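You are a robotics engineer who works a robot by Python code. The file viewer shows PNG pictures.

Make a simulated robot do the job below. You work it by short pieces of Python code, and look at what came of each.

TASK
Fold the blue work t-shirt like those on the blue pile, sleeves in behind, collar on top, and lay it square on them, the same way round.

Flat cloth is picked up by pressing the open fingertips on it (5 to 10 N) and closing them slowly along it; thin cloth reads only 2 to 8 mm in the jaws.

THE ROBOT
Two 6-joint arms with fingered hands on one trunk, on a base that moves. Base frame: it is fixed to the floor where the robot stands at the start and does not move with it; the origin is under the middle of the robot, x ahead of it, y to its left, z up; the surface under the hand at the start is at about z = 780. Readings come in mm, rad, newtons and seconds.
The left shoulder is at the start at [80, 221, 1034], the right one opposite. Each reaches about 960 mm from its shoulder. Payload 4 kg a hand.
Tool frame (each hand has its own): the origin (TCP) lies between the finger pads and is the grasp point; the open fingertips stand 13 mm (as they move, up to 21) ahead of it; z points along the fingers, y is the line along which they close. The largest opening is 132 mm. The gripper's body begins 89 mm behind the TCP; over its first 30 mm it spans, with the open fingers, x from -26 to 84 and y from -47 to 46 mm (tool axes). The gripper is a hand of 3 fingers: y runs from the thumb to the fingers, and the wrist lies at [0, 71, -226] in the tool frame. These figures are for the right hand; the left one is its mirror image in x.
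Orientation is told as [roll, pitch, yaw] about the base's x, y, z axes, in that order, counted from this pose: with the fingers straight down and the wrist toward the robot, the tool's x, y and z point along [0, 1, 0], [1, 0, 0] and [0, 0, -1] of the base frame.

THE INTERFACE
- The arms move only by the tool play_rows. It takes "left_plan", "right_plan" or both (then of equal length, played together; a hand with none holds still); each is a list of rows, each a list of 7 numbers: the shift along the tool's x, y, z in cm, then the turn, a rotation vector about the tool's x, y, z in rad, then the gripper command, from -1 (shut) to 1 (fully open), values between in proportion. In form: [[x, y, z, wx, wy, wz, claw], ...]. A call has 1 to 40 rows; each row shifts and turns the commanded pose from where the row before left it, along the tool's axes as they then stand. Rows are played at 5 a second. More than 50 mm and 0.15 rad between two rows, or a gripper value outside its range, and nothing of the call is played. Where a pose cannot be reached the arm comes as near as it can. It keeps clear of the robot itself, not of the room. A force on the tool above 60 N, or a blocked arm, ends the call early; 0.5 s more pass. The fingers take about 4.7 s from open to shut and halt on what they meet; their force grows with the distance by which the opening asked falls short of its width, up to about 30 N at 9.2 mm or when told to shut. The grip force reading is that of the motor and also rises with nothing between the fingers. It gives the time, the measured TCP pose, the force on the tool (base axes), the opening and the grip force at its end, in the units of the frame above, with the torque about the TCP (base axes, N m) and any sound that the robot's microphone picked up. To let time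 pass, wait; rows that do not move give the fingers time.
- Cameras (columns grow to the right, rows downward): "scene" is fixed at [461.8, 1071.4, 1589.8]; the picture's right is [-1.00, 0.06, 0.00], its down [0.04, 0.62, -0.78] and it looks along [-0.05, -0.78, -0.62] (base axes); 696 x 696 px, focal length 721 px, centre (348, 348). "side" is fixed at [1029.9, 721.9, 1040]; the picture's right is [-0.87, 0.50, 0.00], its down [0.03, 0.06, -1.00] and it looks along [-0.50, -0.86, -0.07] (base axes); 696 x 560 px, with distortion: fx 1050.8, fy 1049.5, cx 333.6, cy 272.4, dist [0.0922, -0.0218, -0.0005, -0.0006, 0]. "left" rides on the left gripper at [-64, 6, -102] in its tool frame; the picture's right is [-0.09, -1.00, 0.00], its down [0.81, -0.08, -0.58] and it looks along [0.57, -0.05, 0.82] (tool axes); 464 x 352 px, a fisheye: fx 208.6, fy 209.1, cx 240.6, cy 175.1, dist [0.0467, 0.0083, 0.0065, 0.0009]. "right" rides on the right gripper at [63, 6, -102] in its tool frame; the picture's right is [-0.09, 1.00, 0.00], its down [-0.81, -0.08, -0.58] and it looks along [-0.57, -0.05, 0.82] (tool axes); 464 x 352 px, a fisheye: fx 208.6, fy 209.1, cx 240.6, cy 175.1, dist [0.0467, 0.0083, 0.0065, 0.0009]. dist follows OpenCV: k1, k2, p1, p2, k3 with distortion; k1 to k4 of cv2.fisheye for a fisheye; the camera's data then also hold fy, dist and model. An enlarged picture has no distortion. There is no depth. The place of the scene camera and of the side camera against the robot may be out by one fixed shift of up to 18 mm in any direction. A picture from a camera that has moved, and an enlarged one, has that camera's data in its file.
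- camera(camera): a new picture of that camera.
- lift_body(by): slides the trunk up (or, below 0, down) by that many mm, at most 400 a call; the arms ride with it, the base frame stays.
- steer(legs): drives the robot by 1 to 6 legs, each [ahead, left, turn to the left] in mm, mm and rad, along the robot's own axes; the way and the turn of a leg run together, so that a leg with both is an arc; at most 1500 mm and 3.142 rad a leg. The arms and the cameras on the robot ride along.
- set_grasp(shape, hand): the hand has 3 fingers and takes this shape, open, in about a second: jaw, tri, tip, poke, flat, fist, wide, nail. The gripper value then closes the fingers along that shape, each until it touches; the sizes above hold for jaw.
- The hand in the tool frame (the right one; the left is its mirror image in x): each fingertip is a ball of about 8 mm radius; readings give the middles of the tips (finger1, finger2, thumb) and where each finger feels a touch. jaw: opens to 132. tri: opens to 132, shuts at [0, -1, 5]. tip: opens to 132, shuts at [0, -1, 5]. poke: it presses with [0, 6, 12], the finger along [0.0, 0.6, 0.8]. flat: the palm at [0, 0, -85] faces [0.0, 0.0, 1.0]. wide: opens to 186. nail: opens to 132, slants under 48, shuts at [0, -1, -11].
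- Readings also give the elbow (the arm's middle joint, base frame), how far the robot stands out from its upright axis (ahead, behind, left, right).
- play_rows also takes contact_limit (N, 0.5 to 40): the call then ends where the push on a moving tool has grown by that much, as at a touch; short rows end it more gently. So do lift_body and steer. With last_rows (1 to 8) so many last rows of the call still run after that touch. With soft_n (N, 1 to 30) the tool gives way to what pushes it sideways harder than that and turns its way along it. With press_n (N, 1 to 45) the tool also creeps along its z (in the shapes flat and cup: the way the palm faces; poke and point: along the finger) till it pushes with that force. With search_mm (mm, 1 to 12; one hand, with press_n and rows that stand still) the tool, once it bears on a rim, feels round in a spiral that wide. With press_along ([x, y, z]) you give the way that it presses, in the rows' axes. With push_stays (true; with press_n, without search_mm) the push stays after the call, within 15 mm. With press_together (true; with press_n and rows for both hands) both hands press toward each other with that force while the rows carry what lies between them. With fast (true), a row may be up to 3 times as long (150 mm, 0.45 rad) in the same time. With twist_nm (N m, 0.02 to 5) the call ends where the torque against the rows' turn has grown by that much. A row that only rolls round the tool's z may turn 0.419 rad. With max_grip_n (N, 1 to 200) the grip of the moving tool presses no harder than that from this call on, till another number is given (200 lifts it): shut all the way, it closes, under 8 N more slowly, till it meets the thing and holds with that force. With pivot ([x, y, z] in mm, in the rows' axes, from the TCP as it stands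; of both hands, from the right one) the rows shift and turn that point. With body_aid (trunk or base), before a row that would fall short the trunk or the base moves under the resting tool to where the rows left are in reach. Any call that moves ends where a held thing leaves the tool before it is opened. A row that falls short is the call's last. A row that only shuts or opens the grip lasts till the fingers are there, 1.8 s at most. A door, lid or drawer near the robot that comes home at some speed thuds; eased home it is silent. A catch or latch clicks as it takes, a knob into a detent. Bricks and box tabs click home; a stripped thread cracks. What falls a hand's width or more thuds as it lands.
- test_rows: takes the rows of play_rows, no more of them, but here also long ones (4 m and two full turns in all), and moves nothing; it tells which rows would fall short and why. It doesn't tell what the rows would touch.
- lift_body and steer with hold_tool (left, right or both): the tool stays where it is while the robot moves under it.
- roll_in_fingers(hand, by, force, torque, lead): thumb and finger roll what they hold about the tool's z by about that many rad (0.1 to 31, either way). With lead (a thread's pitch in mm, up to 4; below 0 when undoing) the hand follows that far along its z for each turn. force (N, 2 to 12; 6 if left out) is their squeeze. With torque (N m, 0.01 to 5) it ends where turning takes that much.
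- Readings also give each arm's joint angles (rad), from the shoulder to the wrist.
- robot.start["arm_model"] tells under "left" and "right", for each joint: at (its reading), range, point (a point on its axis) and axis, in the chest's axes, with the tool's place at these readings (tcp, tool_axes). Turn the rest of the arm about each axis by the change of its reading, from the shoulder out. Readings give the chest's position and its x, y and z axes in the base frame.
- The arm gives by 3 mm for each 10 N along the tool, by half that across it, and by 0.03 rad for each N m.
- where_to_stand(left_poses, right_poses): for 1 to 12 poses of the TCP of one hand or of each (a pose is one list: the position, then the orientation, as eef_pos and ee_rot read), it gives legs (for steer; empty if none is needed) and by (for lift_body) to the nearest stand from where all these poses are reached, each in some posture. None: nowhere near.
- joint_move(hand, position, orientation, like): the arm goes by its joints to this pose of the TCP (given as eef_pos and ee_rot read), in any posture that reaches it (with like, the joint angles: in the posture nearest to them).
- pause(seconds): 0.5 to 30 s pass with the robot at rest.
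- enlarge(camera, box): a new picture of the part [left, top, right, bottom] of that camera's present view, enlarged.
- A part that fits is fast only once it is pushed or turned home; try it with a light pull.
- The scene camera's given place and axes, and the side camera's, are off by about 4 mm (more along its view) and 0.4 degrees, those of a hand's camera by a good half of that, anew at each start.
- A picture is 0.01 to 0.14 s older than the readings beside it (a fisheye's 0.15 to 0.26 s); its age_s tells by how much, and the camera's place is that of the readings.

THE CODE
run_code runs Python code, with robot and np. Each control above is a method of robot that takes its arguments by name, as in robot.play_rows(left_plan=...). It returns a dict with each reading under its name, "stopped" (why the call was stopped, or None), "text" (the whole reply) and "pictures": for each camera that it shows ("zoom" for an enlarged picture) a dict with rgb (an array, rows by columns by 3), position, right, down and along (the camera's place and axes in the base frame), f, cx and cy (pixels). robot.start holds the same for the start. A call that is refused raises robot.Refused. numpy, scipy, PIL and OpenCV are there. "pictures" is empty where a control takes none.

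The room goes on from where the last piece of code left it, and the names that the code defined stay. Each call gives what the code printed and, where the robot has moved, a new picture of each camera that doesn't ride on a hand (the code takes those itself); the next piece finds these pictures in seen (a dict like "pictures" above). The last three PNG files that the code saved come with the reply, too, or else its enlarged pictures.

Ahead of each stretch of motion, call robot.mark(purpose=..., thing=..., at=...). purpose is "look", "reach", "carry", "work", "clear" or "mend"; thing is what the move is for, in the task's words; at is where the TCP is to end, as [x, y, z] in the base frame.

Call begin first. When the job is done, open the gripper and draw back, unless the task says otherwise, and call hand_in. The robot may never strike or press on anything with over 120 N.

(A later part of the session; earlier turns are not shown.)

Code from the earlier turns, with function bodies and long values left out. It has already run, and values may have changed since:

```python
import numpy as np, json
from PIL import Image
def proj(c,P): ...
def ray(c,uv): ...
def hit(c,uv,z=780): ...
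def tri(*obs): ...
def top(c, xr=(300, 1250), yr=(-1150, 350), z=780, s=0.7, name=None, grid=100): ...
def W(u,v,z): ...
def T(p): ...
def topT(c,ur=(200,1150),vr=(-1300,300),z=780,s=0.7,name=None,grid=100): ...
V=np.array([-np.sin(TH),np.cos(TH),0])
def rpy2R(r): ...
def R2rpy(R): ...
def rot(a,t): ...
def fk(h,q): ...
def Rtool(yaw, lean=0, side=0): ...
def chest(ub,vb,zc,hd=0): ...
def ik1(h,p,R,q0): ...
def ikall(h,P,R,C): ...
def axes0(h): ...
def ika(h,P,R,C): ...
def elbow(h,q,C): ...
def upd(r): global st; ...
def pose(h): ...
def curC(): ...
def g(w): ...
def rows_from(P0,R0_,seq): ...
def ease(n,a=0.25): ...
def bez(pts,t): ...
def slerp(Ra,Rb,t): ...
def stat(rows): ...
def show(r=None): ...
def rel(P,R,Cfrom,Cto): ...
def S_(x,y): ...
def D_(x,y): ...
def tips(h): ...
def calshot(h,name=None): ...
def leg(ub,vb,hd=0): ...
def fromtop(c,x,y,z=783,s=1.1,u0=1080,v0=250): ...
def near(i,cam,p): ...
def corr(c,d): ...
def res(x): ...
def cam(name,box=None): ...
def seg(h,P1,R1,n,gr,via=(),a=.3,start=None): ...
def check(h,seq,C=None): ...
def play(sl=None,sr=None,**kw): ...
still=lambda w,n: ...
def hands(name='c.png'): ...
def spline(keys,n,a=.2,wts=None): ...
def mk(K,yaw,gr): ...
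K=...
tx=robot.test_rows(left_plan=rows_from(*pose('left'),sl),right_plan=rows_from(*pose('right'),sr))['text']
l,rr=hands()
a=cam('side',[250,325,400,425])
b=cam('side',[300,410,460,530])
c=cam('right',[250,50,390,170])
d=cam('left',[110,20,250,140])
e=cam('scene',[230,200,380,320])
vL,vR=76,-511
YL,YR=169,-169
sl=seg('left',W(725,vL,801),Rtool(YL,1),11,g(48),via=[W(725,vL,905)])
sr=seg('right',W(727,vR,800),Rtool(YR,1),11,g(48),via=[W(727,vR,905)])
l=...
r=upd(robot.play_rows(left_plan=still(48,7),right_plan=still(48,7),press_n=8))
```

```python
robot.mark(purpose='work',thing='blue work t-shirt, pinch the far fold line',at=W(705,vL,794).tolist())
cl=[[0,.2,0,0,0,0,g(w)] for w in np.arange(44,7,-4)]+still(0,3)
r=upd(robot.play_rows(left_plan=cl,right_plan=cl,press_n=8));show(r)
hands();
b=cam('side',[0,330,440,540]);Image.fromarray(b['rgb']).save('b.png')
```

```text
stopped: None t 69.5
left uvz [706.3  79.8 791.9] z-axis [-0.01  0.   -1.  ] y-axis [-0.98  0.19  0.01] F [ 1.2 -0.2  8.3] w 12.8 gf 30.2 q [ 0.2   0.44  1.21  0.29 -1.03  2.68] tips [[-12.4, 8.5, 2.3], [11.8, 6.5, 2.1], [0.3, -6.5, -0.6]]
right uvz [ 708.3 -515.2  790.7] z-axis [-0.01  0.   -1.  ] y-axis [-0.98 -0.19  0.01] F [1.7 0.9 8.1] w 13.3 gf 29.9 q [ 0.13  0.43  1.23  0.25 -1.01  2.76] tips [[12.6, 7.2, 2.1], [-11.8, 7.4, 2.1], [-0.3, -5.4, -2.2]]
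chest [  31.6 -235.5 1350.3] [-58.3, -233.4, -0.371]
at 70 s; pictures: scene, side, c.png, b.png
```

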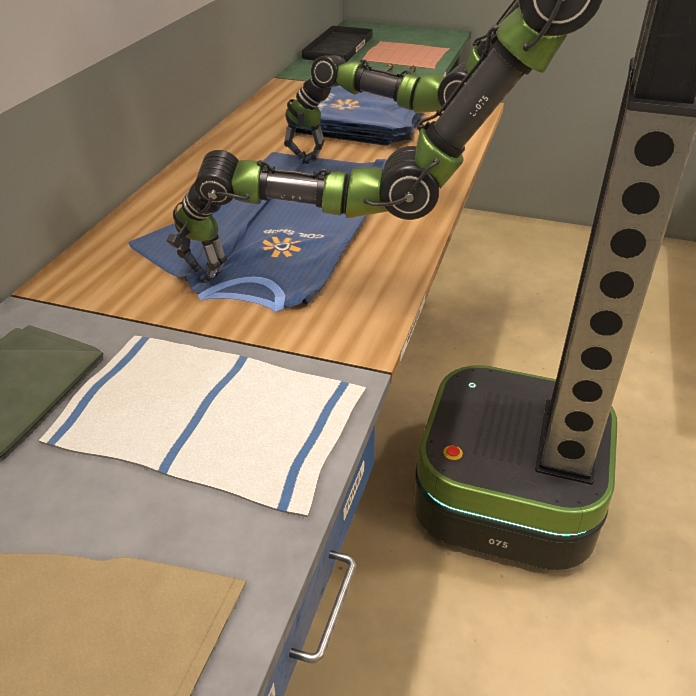

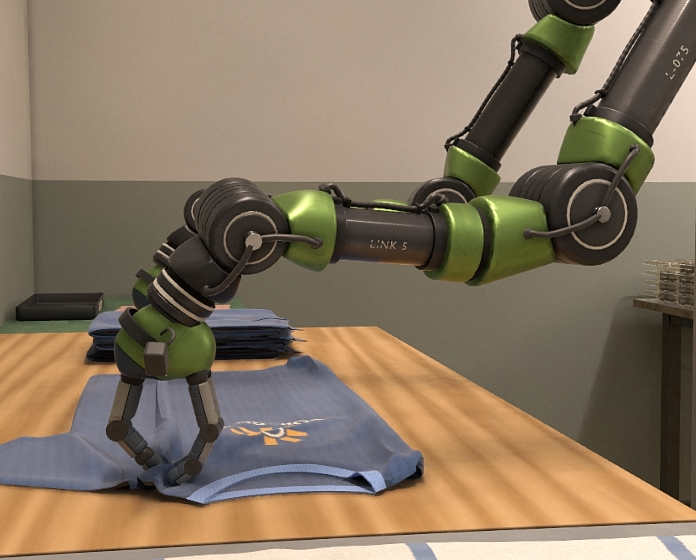

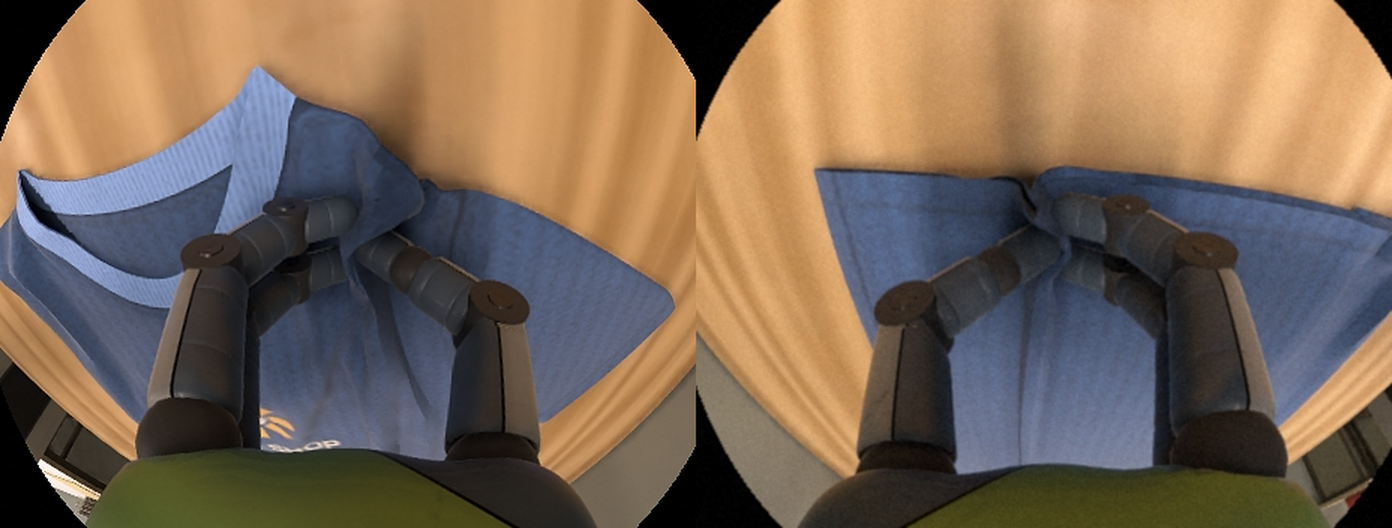

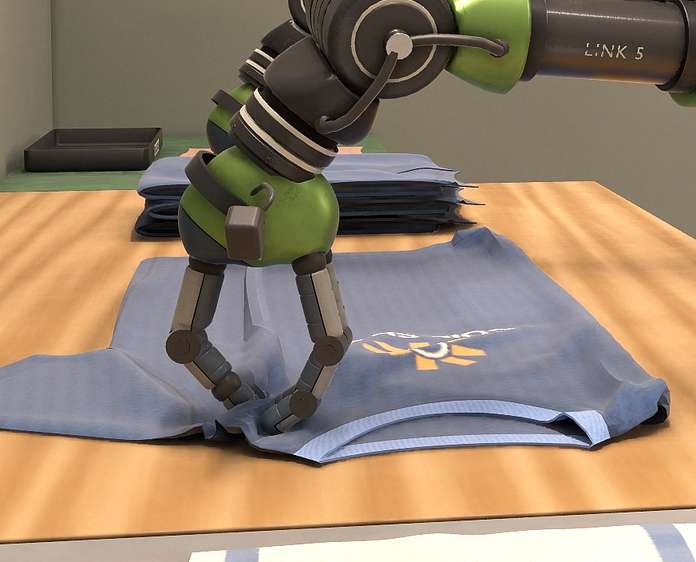

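```python
vL,vR=80,-515.5
sl=seg('left',W(482,vL,1012),Rtool(YL,2),17,-1,via=[W(660,vL,850)])
sr=seg('right',W(484,vR,1012),Rtool(YR,2),17,-1,via=[W(662,vR,850)])
print(check('left',sl),check('right',sr),stat(rows_from(*pose('left'),sl)))
tx=robot.test_rows(left_plan=rows_from(*pose('left'),sl),right_plan=rows_from(*pose('right'),sr))['text'];print(tx[:400])
if 'short' not in tx:
    robot.mark(purpose='work',thing='blue work t-shirt, fold the far side and sleeve under',at=W(482,vL,1012).tolist())
    r=play(sl,sr)
hands();
b=cam('side',[200,200,580,530]);Image.fromarray(b['rgb']).save('b.png')
a=cam('scene',[200,80,440,320]);Image.fromarray(a['rgb']).save('a.png')
```

```text
margin 0.11 at row 16 q [ 0.34  0.16  2.35  0.34 -1.9   2.83] maxstep 0.11 minelbow 986 min|j6| 1.03 margin 0.11 at row 16 q [ 0.23  0.14  2.37  0.27 -1.88  2.89] maxstep 0.11 minelbow 985 min|j6| 1.01 (17, np.float64(33.5), np.float64(0.002))
every row is in reach
left fingertips at the last pose, as now bent (base frame): [[477.0, -86.0, 1006.0], [465.0, -107.0, 1006.0], [484.0, -104.0, 1007.0]]
right fingertips at the last pose, as now bent (base frame): [[256.0, -666.0, 1007.0], [260.0, -643.0, 1007.0], [271.0, -657.0, 1009.0]]
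stopped: None t 73.4
left uvz [ 482.    79.6 1007.9] z-axis [-0.04  0.   -1.  ] y-axis [-0.98  0.19  0.04] F [ 0.5 -0.5 -0.6] w 12.2 gf 29.9 q [ 0.34  0.15  2.35  0.33 -1.89  2.83] tips [[-12.4, 8.5, 2.3], [11.5, 5.7, 1.1], [0.3, -6.5, -0.6]]
right uvz [ 483.7 -515.7 1009.2] z-axis [-0.03 -0.   -1.  ] y-axis [-0.98 -0.19  0.03] F [ 0.3  1.1 -0.9] w 9.6 gf 29.7 q [ 0.23  0.13  2.38  0.27 -1.88  2.89] tips [[12.0, 7.6, 3.3], [-11.4, 7.2, 3.5], [-0.3, -5.5, 0.1]]
chest [  31.9 -235.5 1350.1] [-58.3, -233.4, -0.371]
at 74 s; pictures: scene, side, c.png, b.png, a.png
```

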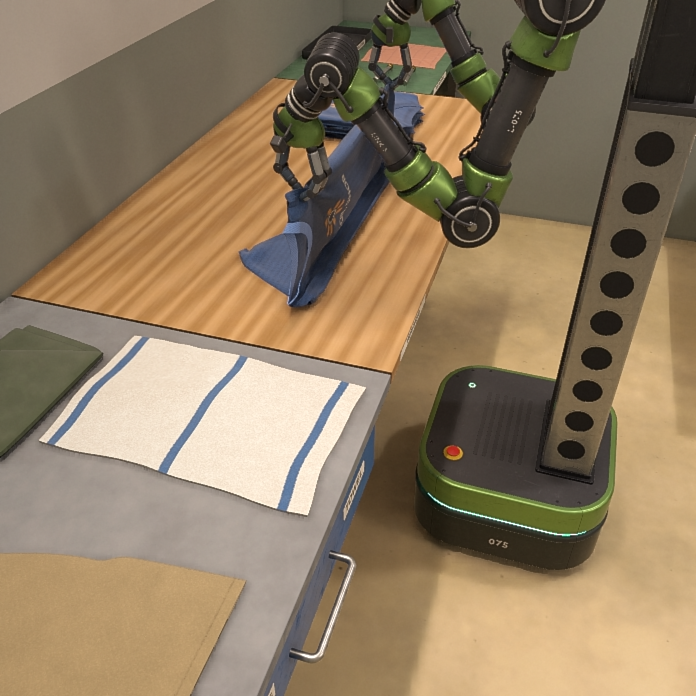

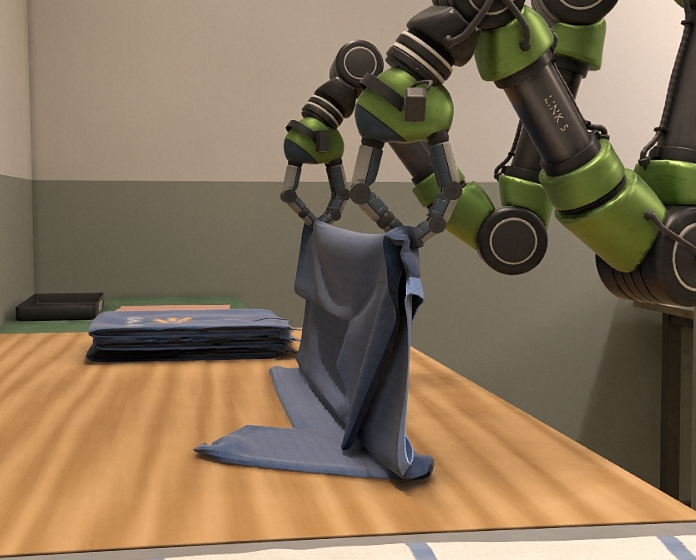

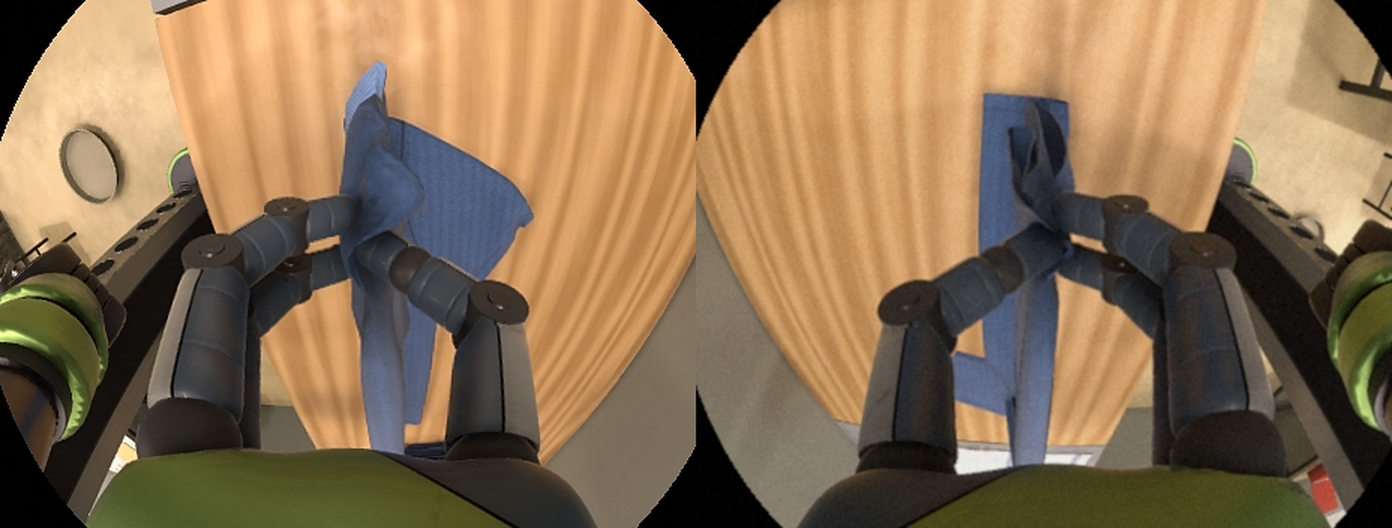

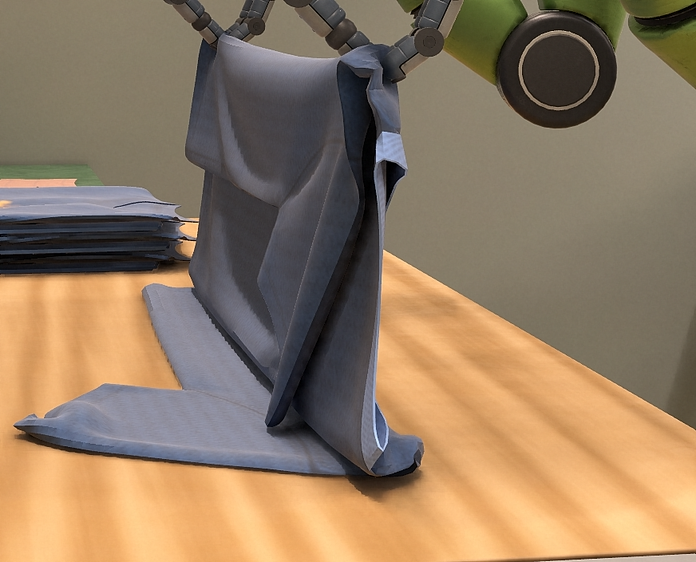

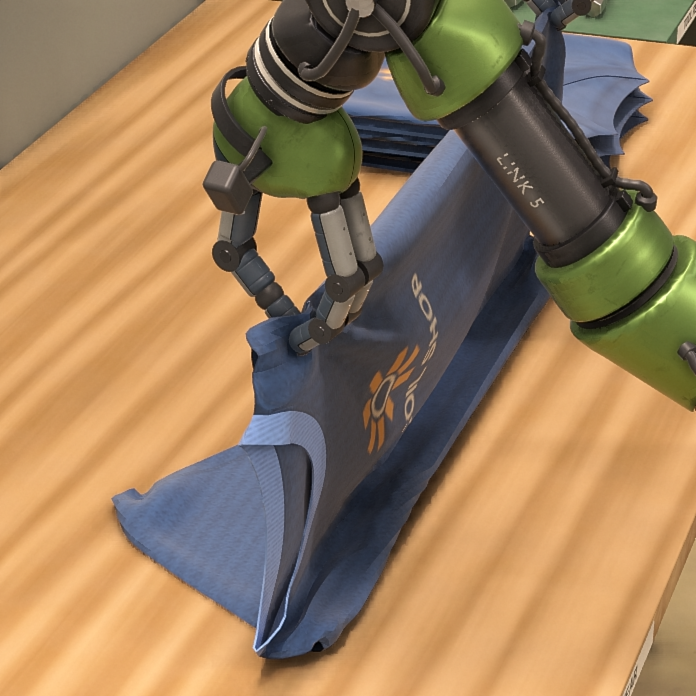

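```python
def onv(c,uv,v):
    d=ray(c,uv);p=np.array(c['position']);return T(p+d*(v-p@V)/(d@V))
for v in (0,-20,-40): print('far sleeve tip',onv(b,(272,426),v))
print('near sleeve tip',T(hit(b,(15,427),784)),T(hit(a,(113,500),786)))
print('near fold',T(hit(a,(335,640),795)),T(hit(a,(400,540),788)),T(hit(a,(520,335),788)))
print('neck tip',T(tri((a,(258,654)),(b,(372,474)))[0]))
l,rr=hands();
Image.fromarray(np.hstack([topT(l,ur=(380,800),vr=(-250,250),s=1.3,z=785,grid=50),topT(rr,ur=(380,800),vr=(-650,-150),s=1.3,z=785,grid=50)])).save('b.png')
e=cam('side',[300,380,440,493]);Image.fromarray(e['rgb']).save('a.png')
```

```text
far sleeve tip [526.53  -0.   788.16]
far sleeve tip [523.11 -20.   783.34]
far sleeve tip [519.69 -40.   778.51]
near sleeve tip [678.03 -37.2  784.  ] [678.26 -29.71 786.  ]
near fold [457.04 100.26 795.  ] [458.71 -40.56 788.  ] [ 464.37 -373.17  788.  ]
neck tip [497.39 134.09 795.  ]
at 74 s; pictures: c.png, b.png, a.png
```

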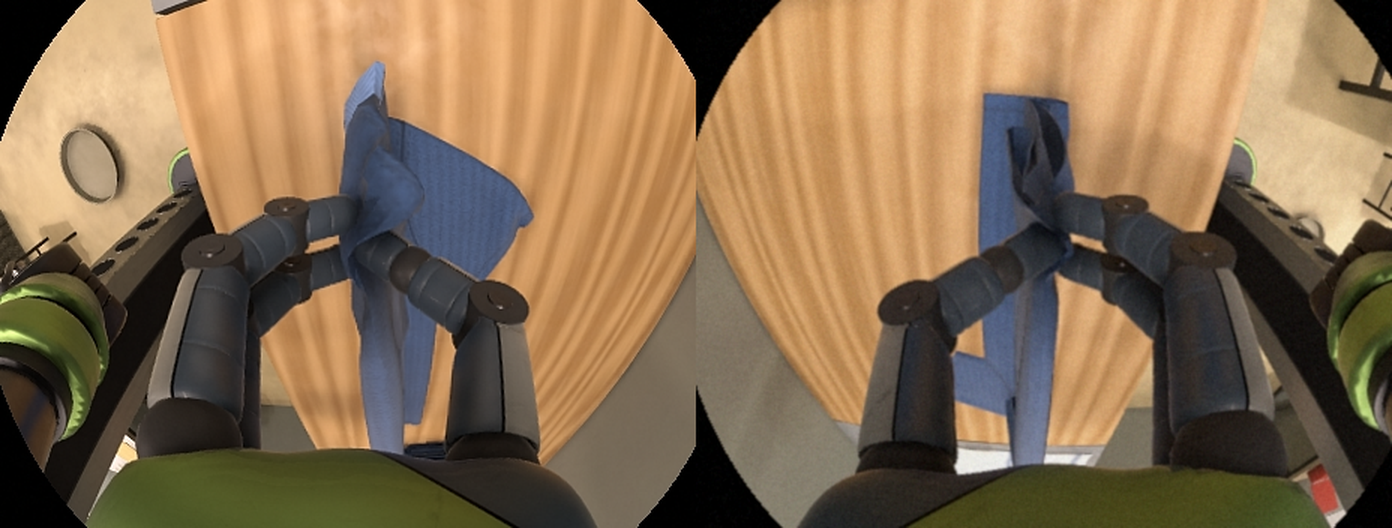

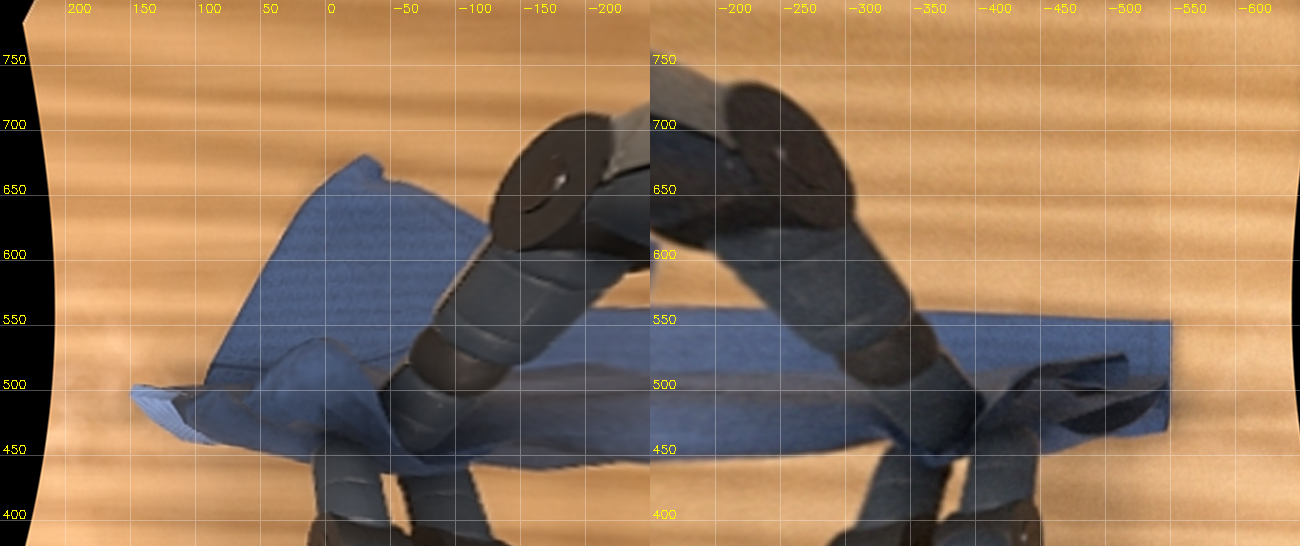

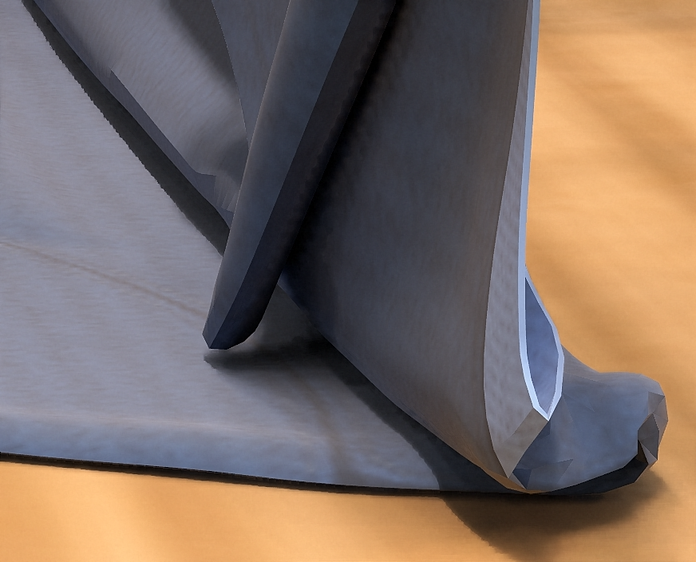

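```python
prof=[(482,1008,2),(522,1007,4),(558,991,8),(600,946,13),(650,884,18),(690,834,22),(714,807,24)]
sl=mk(spline([(u,vL,z,l) for u,z,l in prof],24),YL,-1);sr=mk(spline([(u+2,vR,z,l) for u,z,l in prof],24),YR,-1)
print(check('left',sl),check('right',sr),stat(rows_from(*pose('left'),sl)))
tx=robot.test_rows(left_plan=rows_from(*pose('left'),sl),right_plan=rows_from(*pose('right'),sr))['text'];print(tx[:400])
if 'short' not in tx:
    robot.mark(purpose='work',thing='blue work t-shirt, fold the far side and sleeve under',at=W(714,vL,807).tolist())
    r=play(sl[:11],sr[:11])
b=cam('side',[150,250,490,525]);Image.fromarray(b['rgb']).save('b.png')
hands();
```

```text
margin 0.12 at row 0 q [ 0.33  0.15  2.35  0.34 -1.89  2.83] maxstep 0.13 minelbow 985 min|j6| 1.16 margin 0.10 at row 5 q [ 0.18  0.28  2.14  0.23 -1.85  2.9 ] maxstep 0.13 minelbow 984 min|j6| 1.16 (24, np.float64(17.2), np.float64(0.032))
every row is in reach
left fingertips at the last pose, as now bent (base frame): [[693.0, -171.0, 807.0], [682.0, -192.0, 808.0], [699.0, -189.0, 804.0]]
right fingertips at the last pose, as now bent (base frame): [[472.0, -747.0, 804.0], [476.0, -724.0, 806.0], [486.0, -738.0, 803.0]]
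stopped: None t 76.8
left uvz [602.1  79.7 943.3] z-axis [-0.23 -0.01 -0.97] y-axis [-0.96  0.19  0.22] F [ 1.4 -0.9  0.1] w 11.9 gf 30.1 q [ 0.23  0.4   1.77  0.23 -1.74  2.83] tips [[-12.4, 8.5, 2.3], [11.5, 5.7, 1.1], [0.3, -6.5, -0.6]]
right uvz [ 604.2 -514.1  942.5] z-axis [-0.23  0.   -0.97] y-axis [-0.95 -0.2   0.23] F [-0.7  0.4  0.4] w 9.6 gf 30.3 q [ 0.15  0.39  1.78  0.2  -1.73  2.88] tips [[12.0, 7.6, 3.3], [-11.4, 7.2, 3.5], [-0.3, -5.5, 0.1]]
chest [  33.9 -235.5 1350.1] [-58.3, -233.4, -0.371]
at 78 s; pictures: scene, side, b.png, c.png
```

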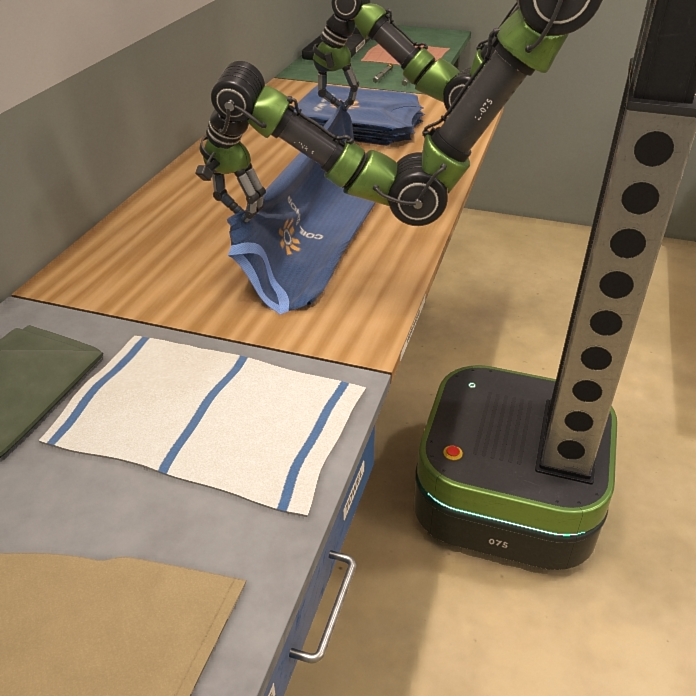

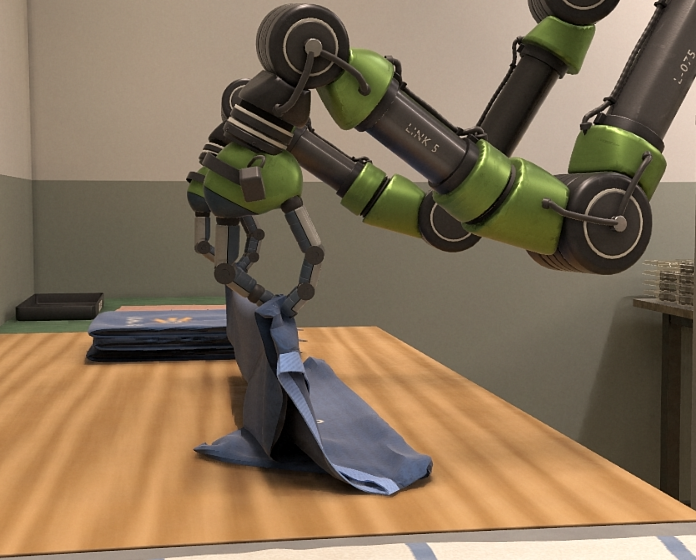

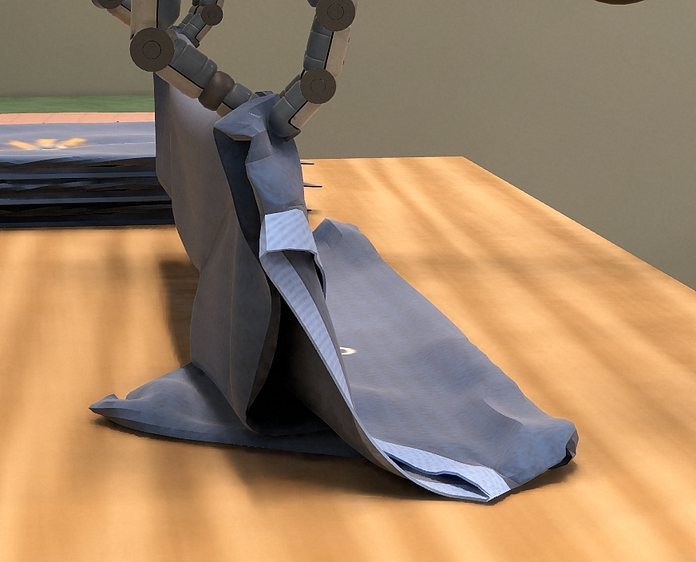

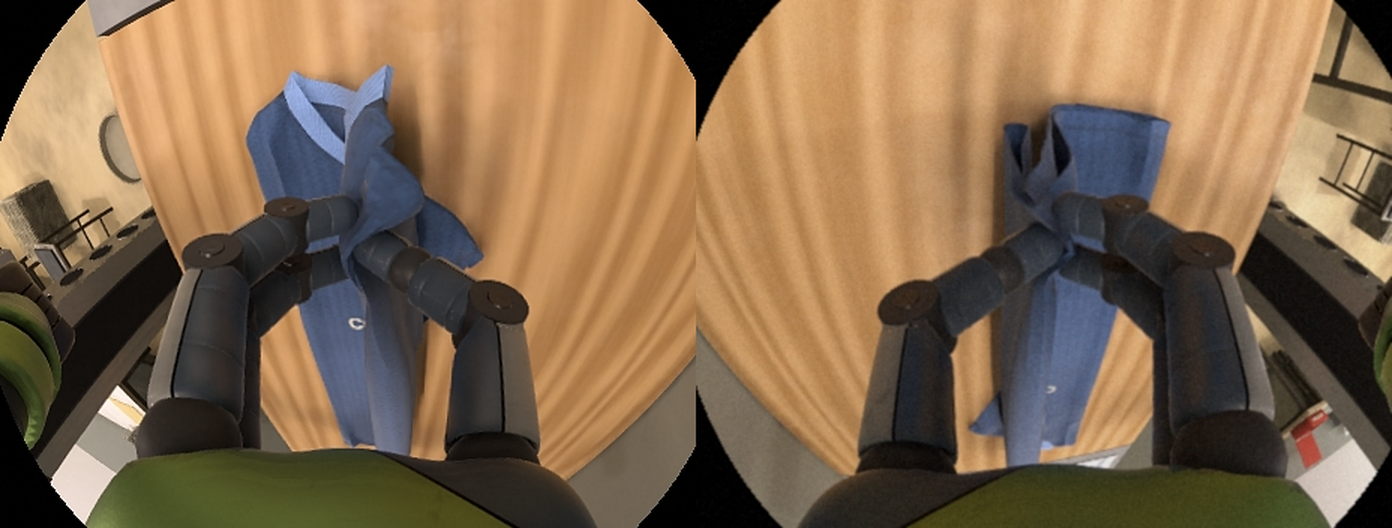

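```python
e=cam('side',[220,380,360,493]);im=(255*(e['rgb']/255.)**.5).astype(np.uint8);Image.fromarray(im).save('a.png')
print('cuff low corner',onv(b,(190,365),-130),'front edge',onv(b,(250,430),10), 'flap hem corner',onv(b,(160,185),-540))
l,rr=hands();
Image.fromarray(np.hstack([topT(l,ur=(380,800),vr=(-250,250),s=1.3,z=785,grid=50),topT(rr,ur=(380,800),vr=(-650,-150),s=1.3,z=785,grid=50)])).save('b.png')
```

```text
cuff low corner [ 621.22 -130.    785.32] front edge [602.01  10.   782.64] flap hem corner [ 613.72 -540.    831.49]
at 78 s; pictures: a.png, c.png, b.png
```

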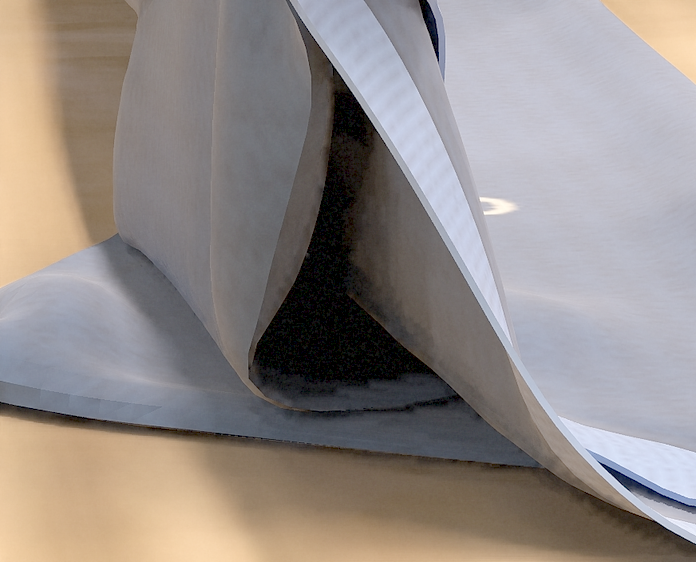

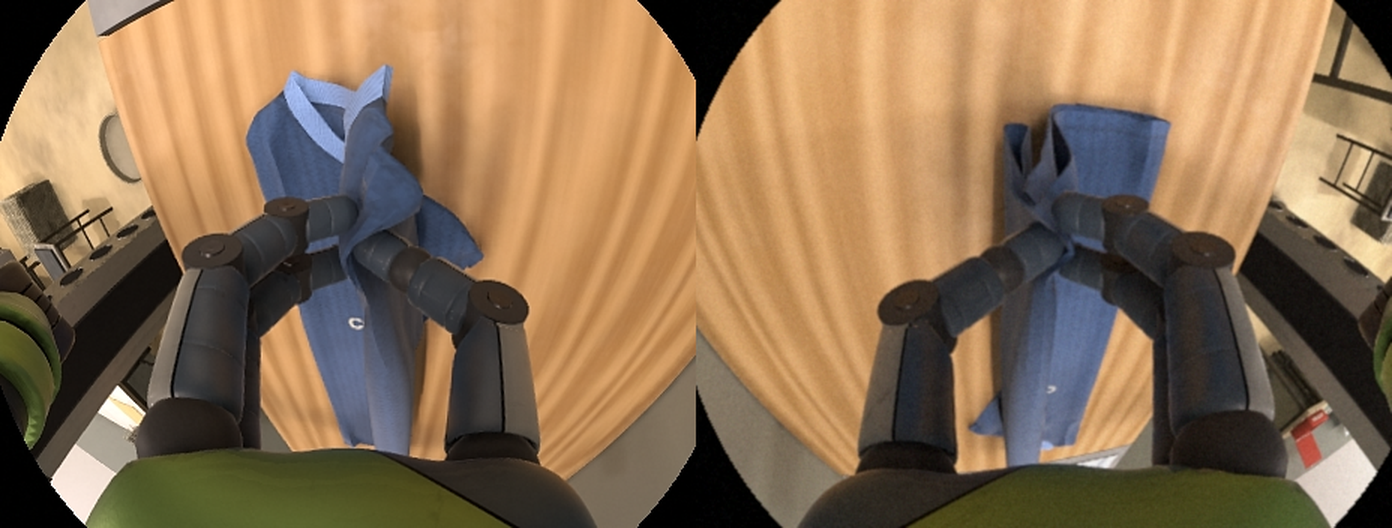

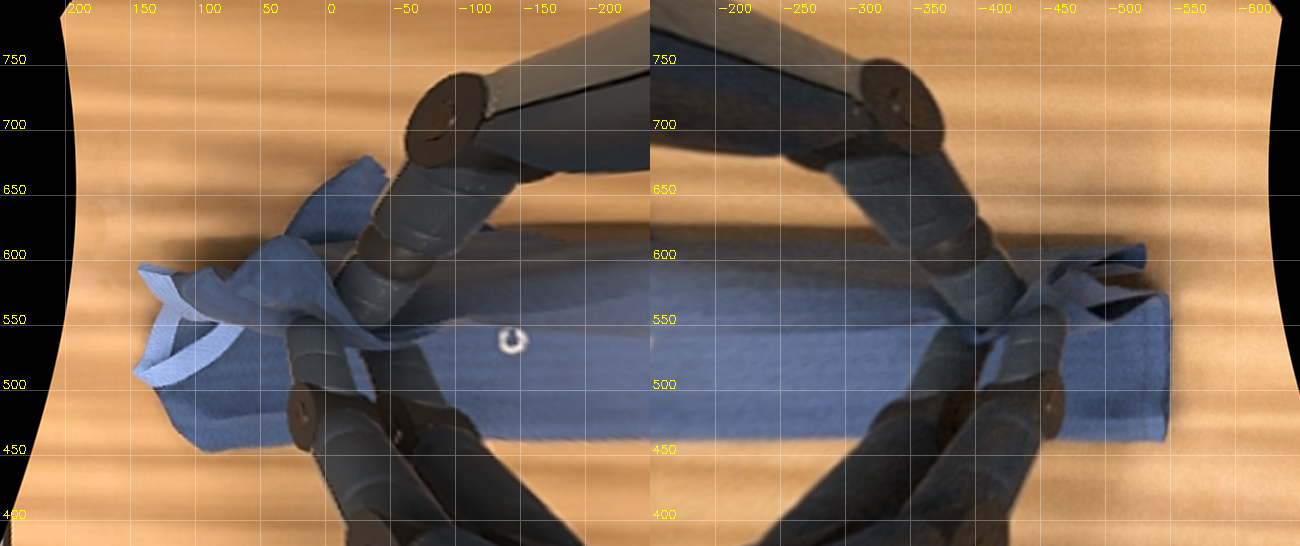

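```python
prof=[(602,943,13),(624,900,16),(652,870,19),(690,833,22),(720,807,23)]
sl=mk(spline([(u,vL,z,l) for u,z,l in prof],13),YL,-1);sr=mk(spline([(u+2,vR,z,l) for u,z,l in prof],13),YR,-1)
print(check('left',sl),check('right',sr))
r=play(sl,sr)
b=cam('side',[60,290,460,540]);Image.fromarray(b['rgb']).save('a.png')
l,rr=hands();
Image.fromarray(np.hstack([topT(l,ur=(380,850),vr=(-250,250),s=1.3,z=790,grid=50),topT(rr,ur=(380,850),vr=(-650,-150),s=1.3,z=790,grid=50)])).save('b.png')
```

```text
margin 0.18 at row 0 q [ 0.22  0.4   1.76  0.22 -1.72  2.82] maxstep 0.17 minelbow 1019 min|j6| 1.15 margin 0.12 at row 0 q [ 0.15  0.39  1.77  0.19 -1.71  2.88] maxstep 0.16 minelbow 1018 min|j6| 1.15
stopped: None t 81.5
left uvz [720.3  79.1 807.3] z-axis [-0.39  0.   -0.92] y-axis [-0.9   0.2   0.38] F [ 0.2 -1.  -0.2] w 11.6 gf 29.4 q [ 0.17  0.84  0.59  0.19 -1.17  2.75] tips [[-12.4, 8.0, 2.8], [11.5, 5.7, 1.1], [0.3, -6.5, -0.6]]
right uvz [ 721.7 -515.5  807.2] z-axis [-0.39 -0.   -0.92] y-axis [-0.9  -0.19  0.38] F [-0.4  0.3  1.5] w 9.6 gf 30.3 q [ 0.11  0.83  0.62  0.17 -1.18  2.82] tips [[12.0, 7.6, 3.3], [-11.4, 7.2, 3.5], [-0.3, -5.5, 0.1]]
chest [  34.6 -235.5 1350.1] [-58.3, -233.4, -0.371]
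at 82 s; pictures: scene, side, a.png, c.png, b.png
```

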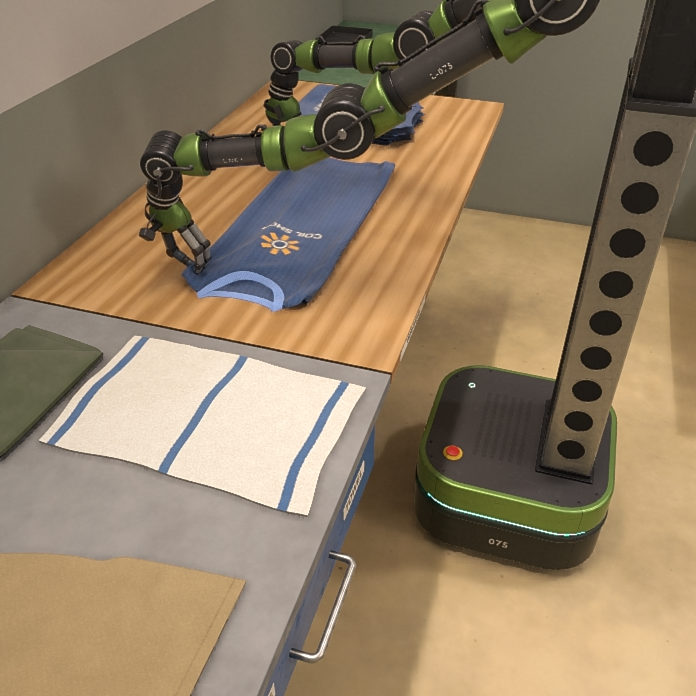

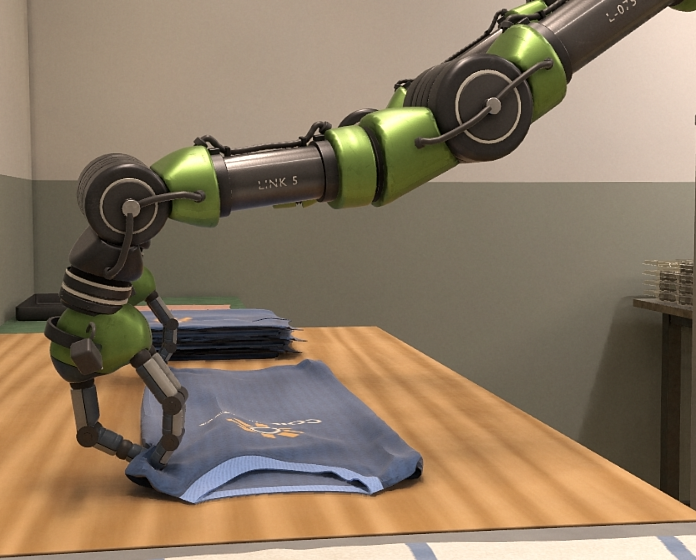

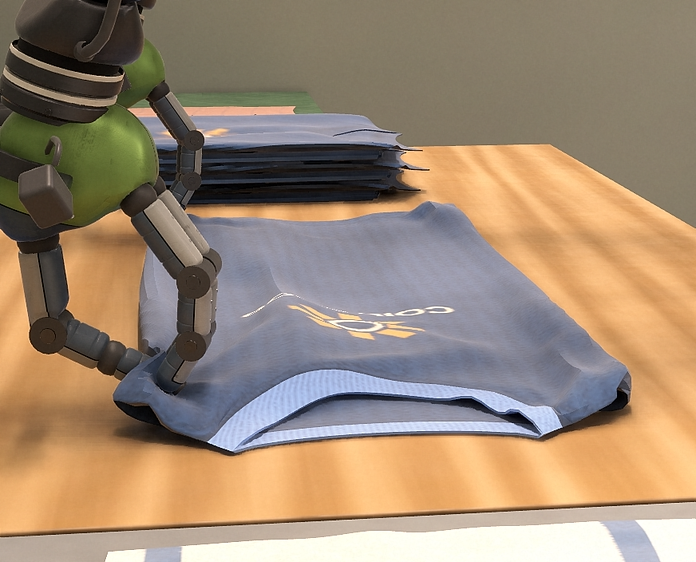

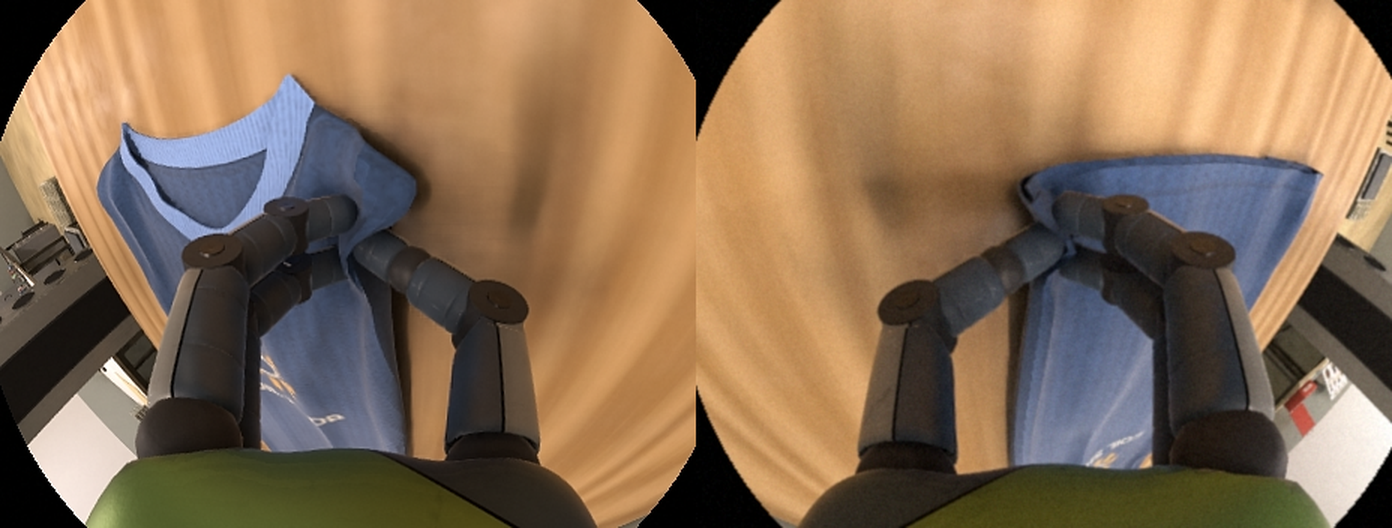

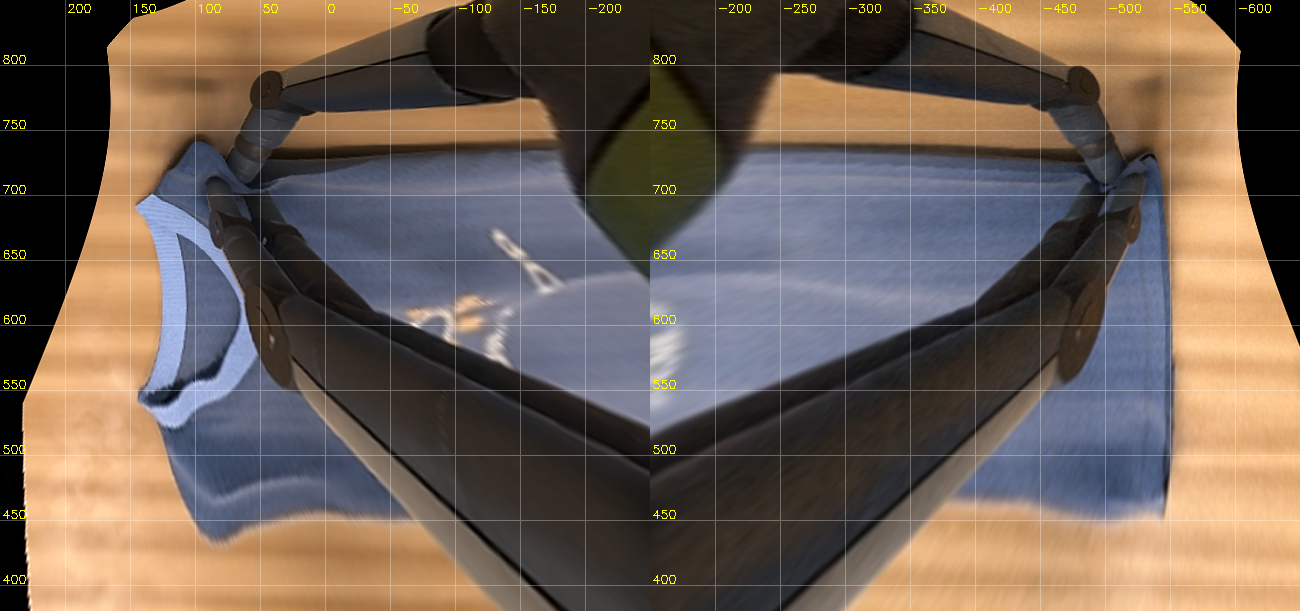

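```python
a=cam('scene',[170,130,410,330]);Image.fromarray(a['rgb']).save('a.png')
topT(a,ur=(380,850),vr=(-650,250),s=1.3,z=792,name='b.png',grid=50)
e=cam('side',[120,345,330,515]);Image.fromarray(e['rgb']).save('c.png')
```

```text
at 82 s; pictures: a.png, b.png, c.png
```

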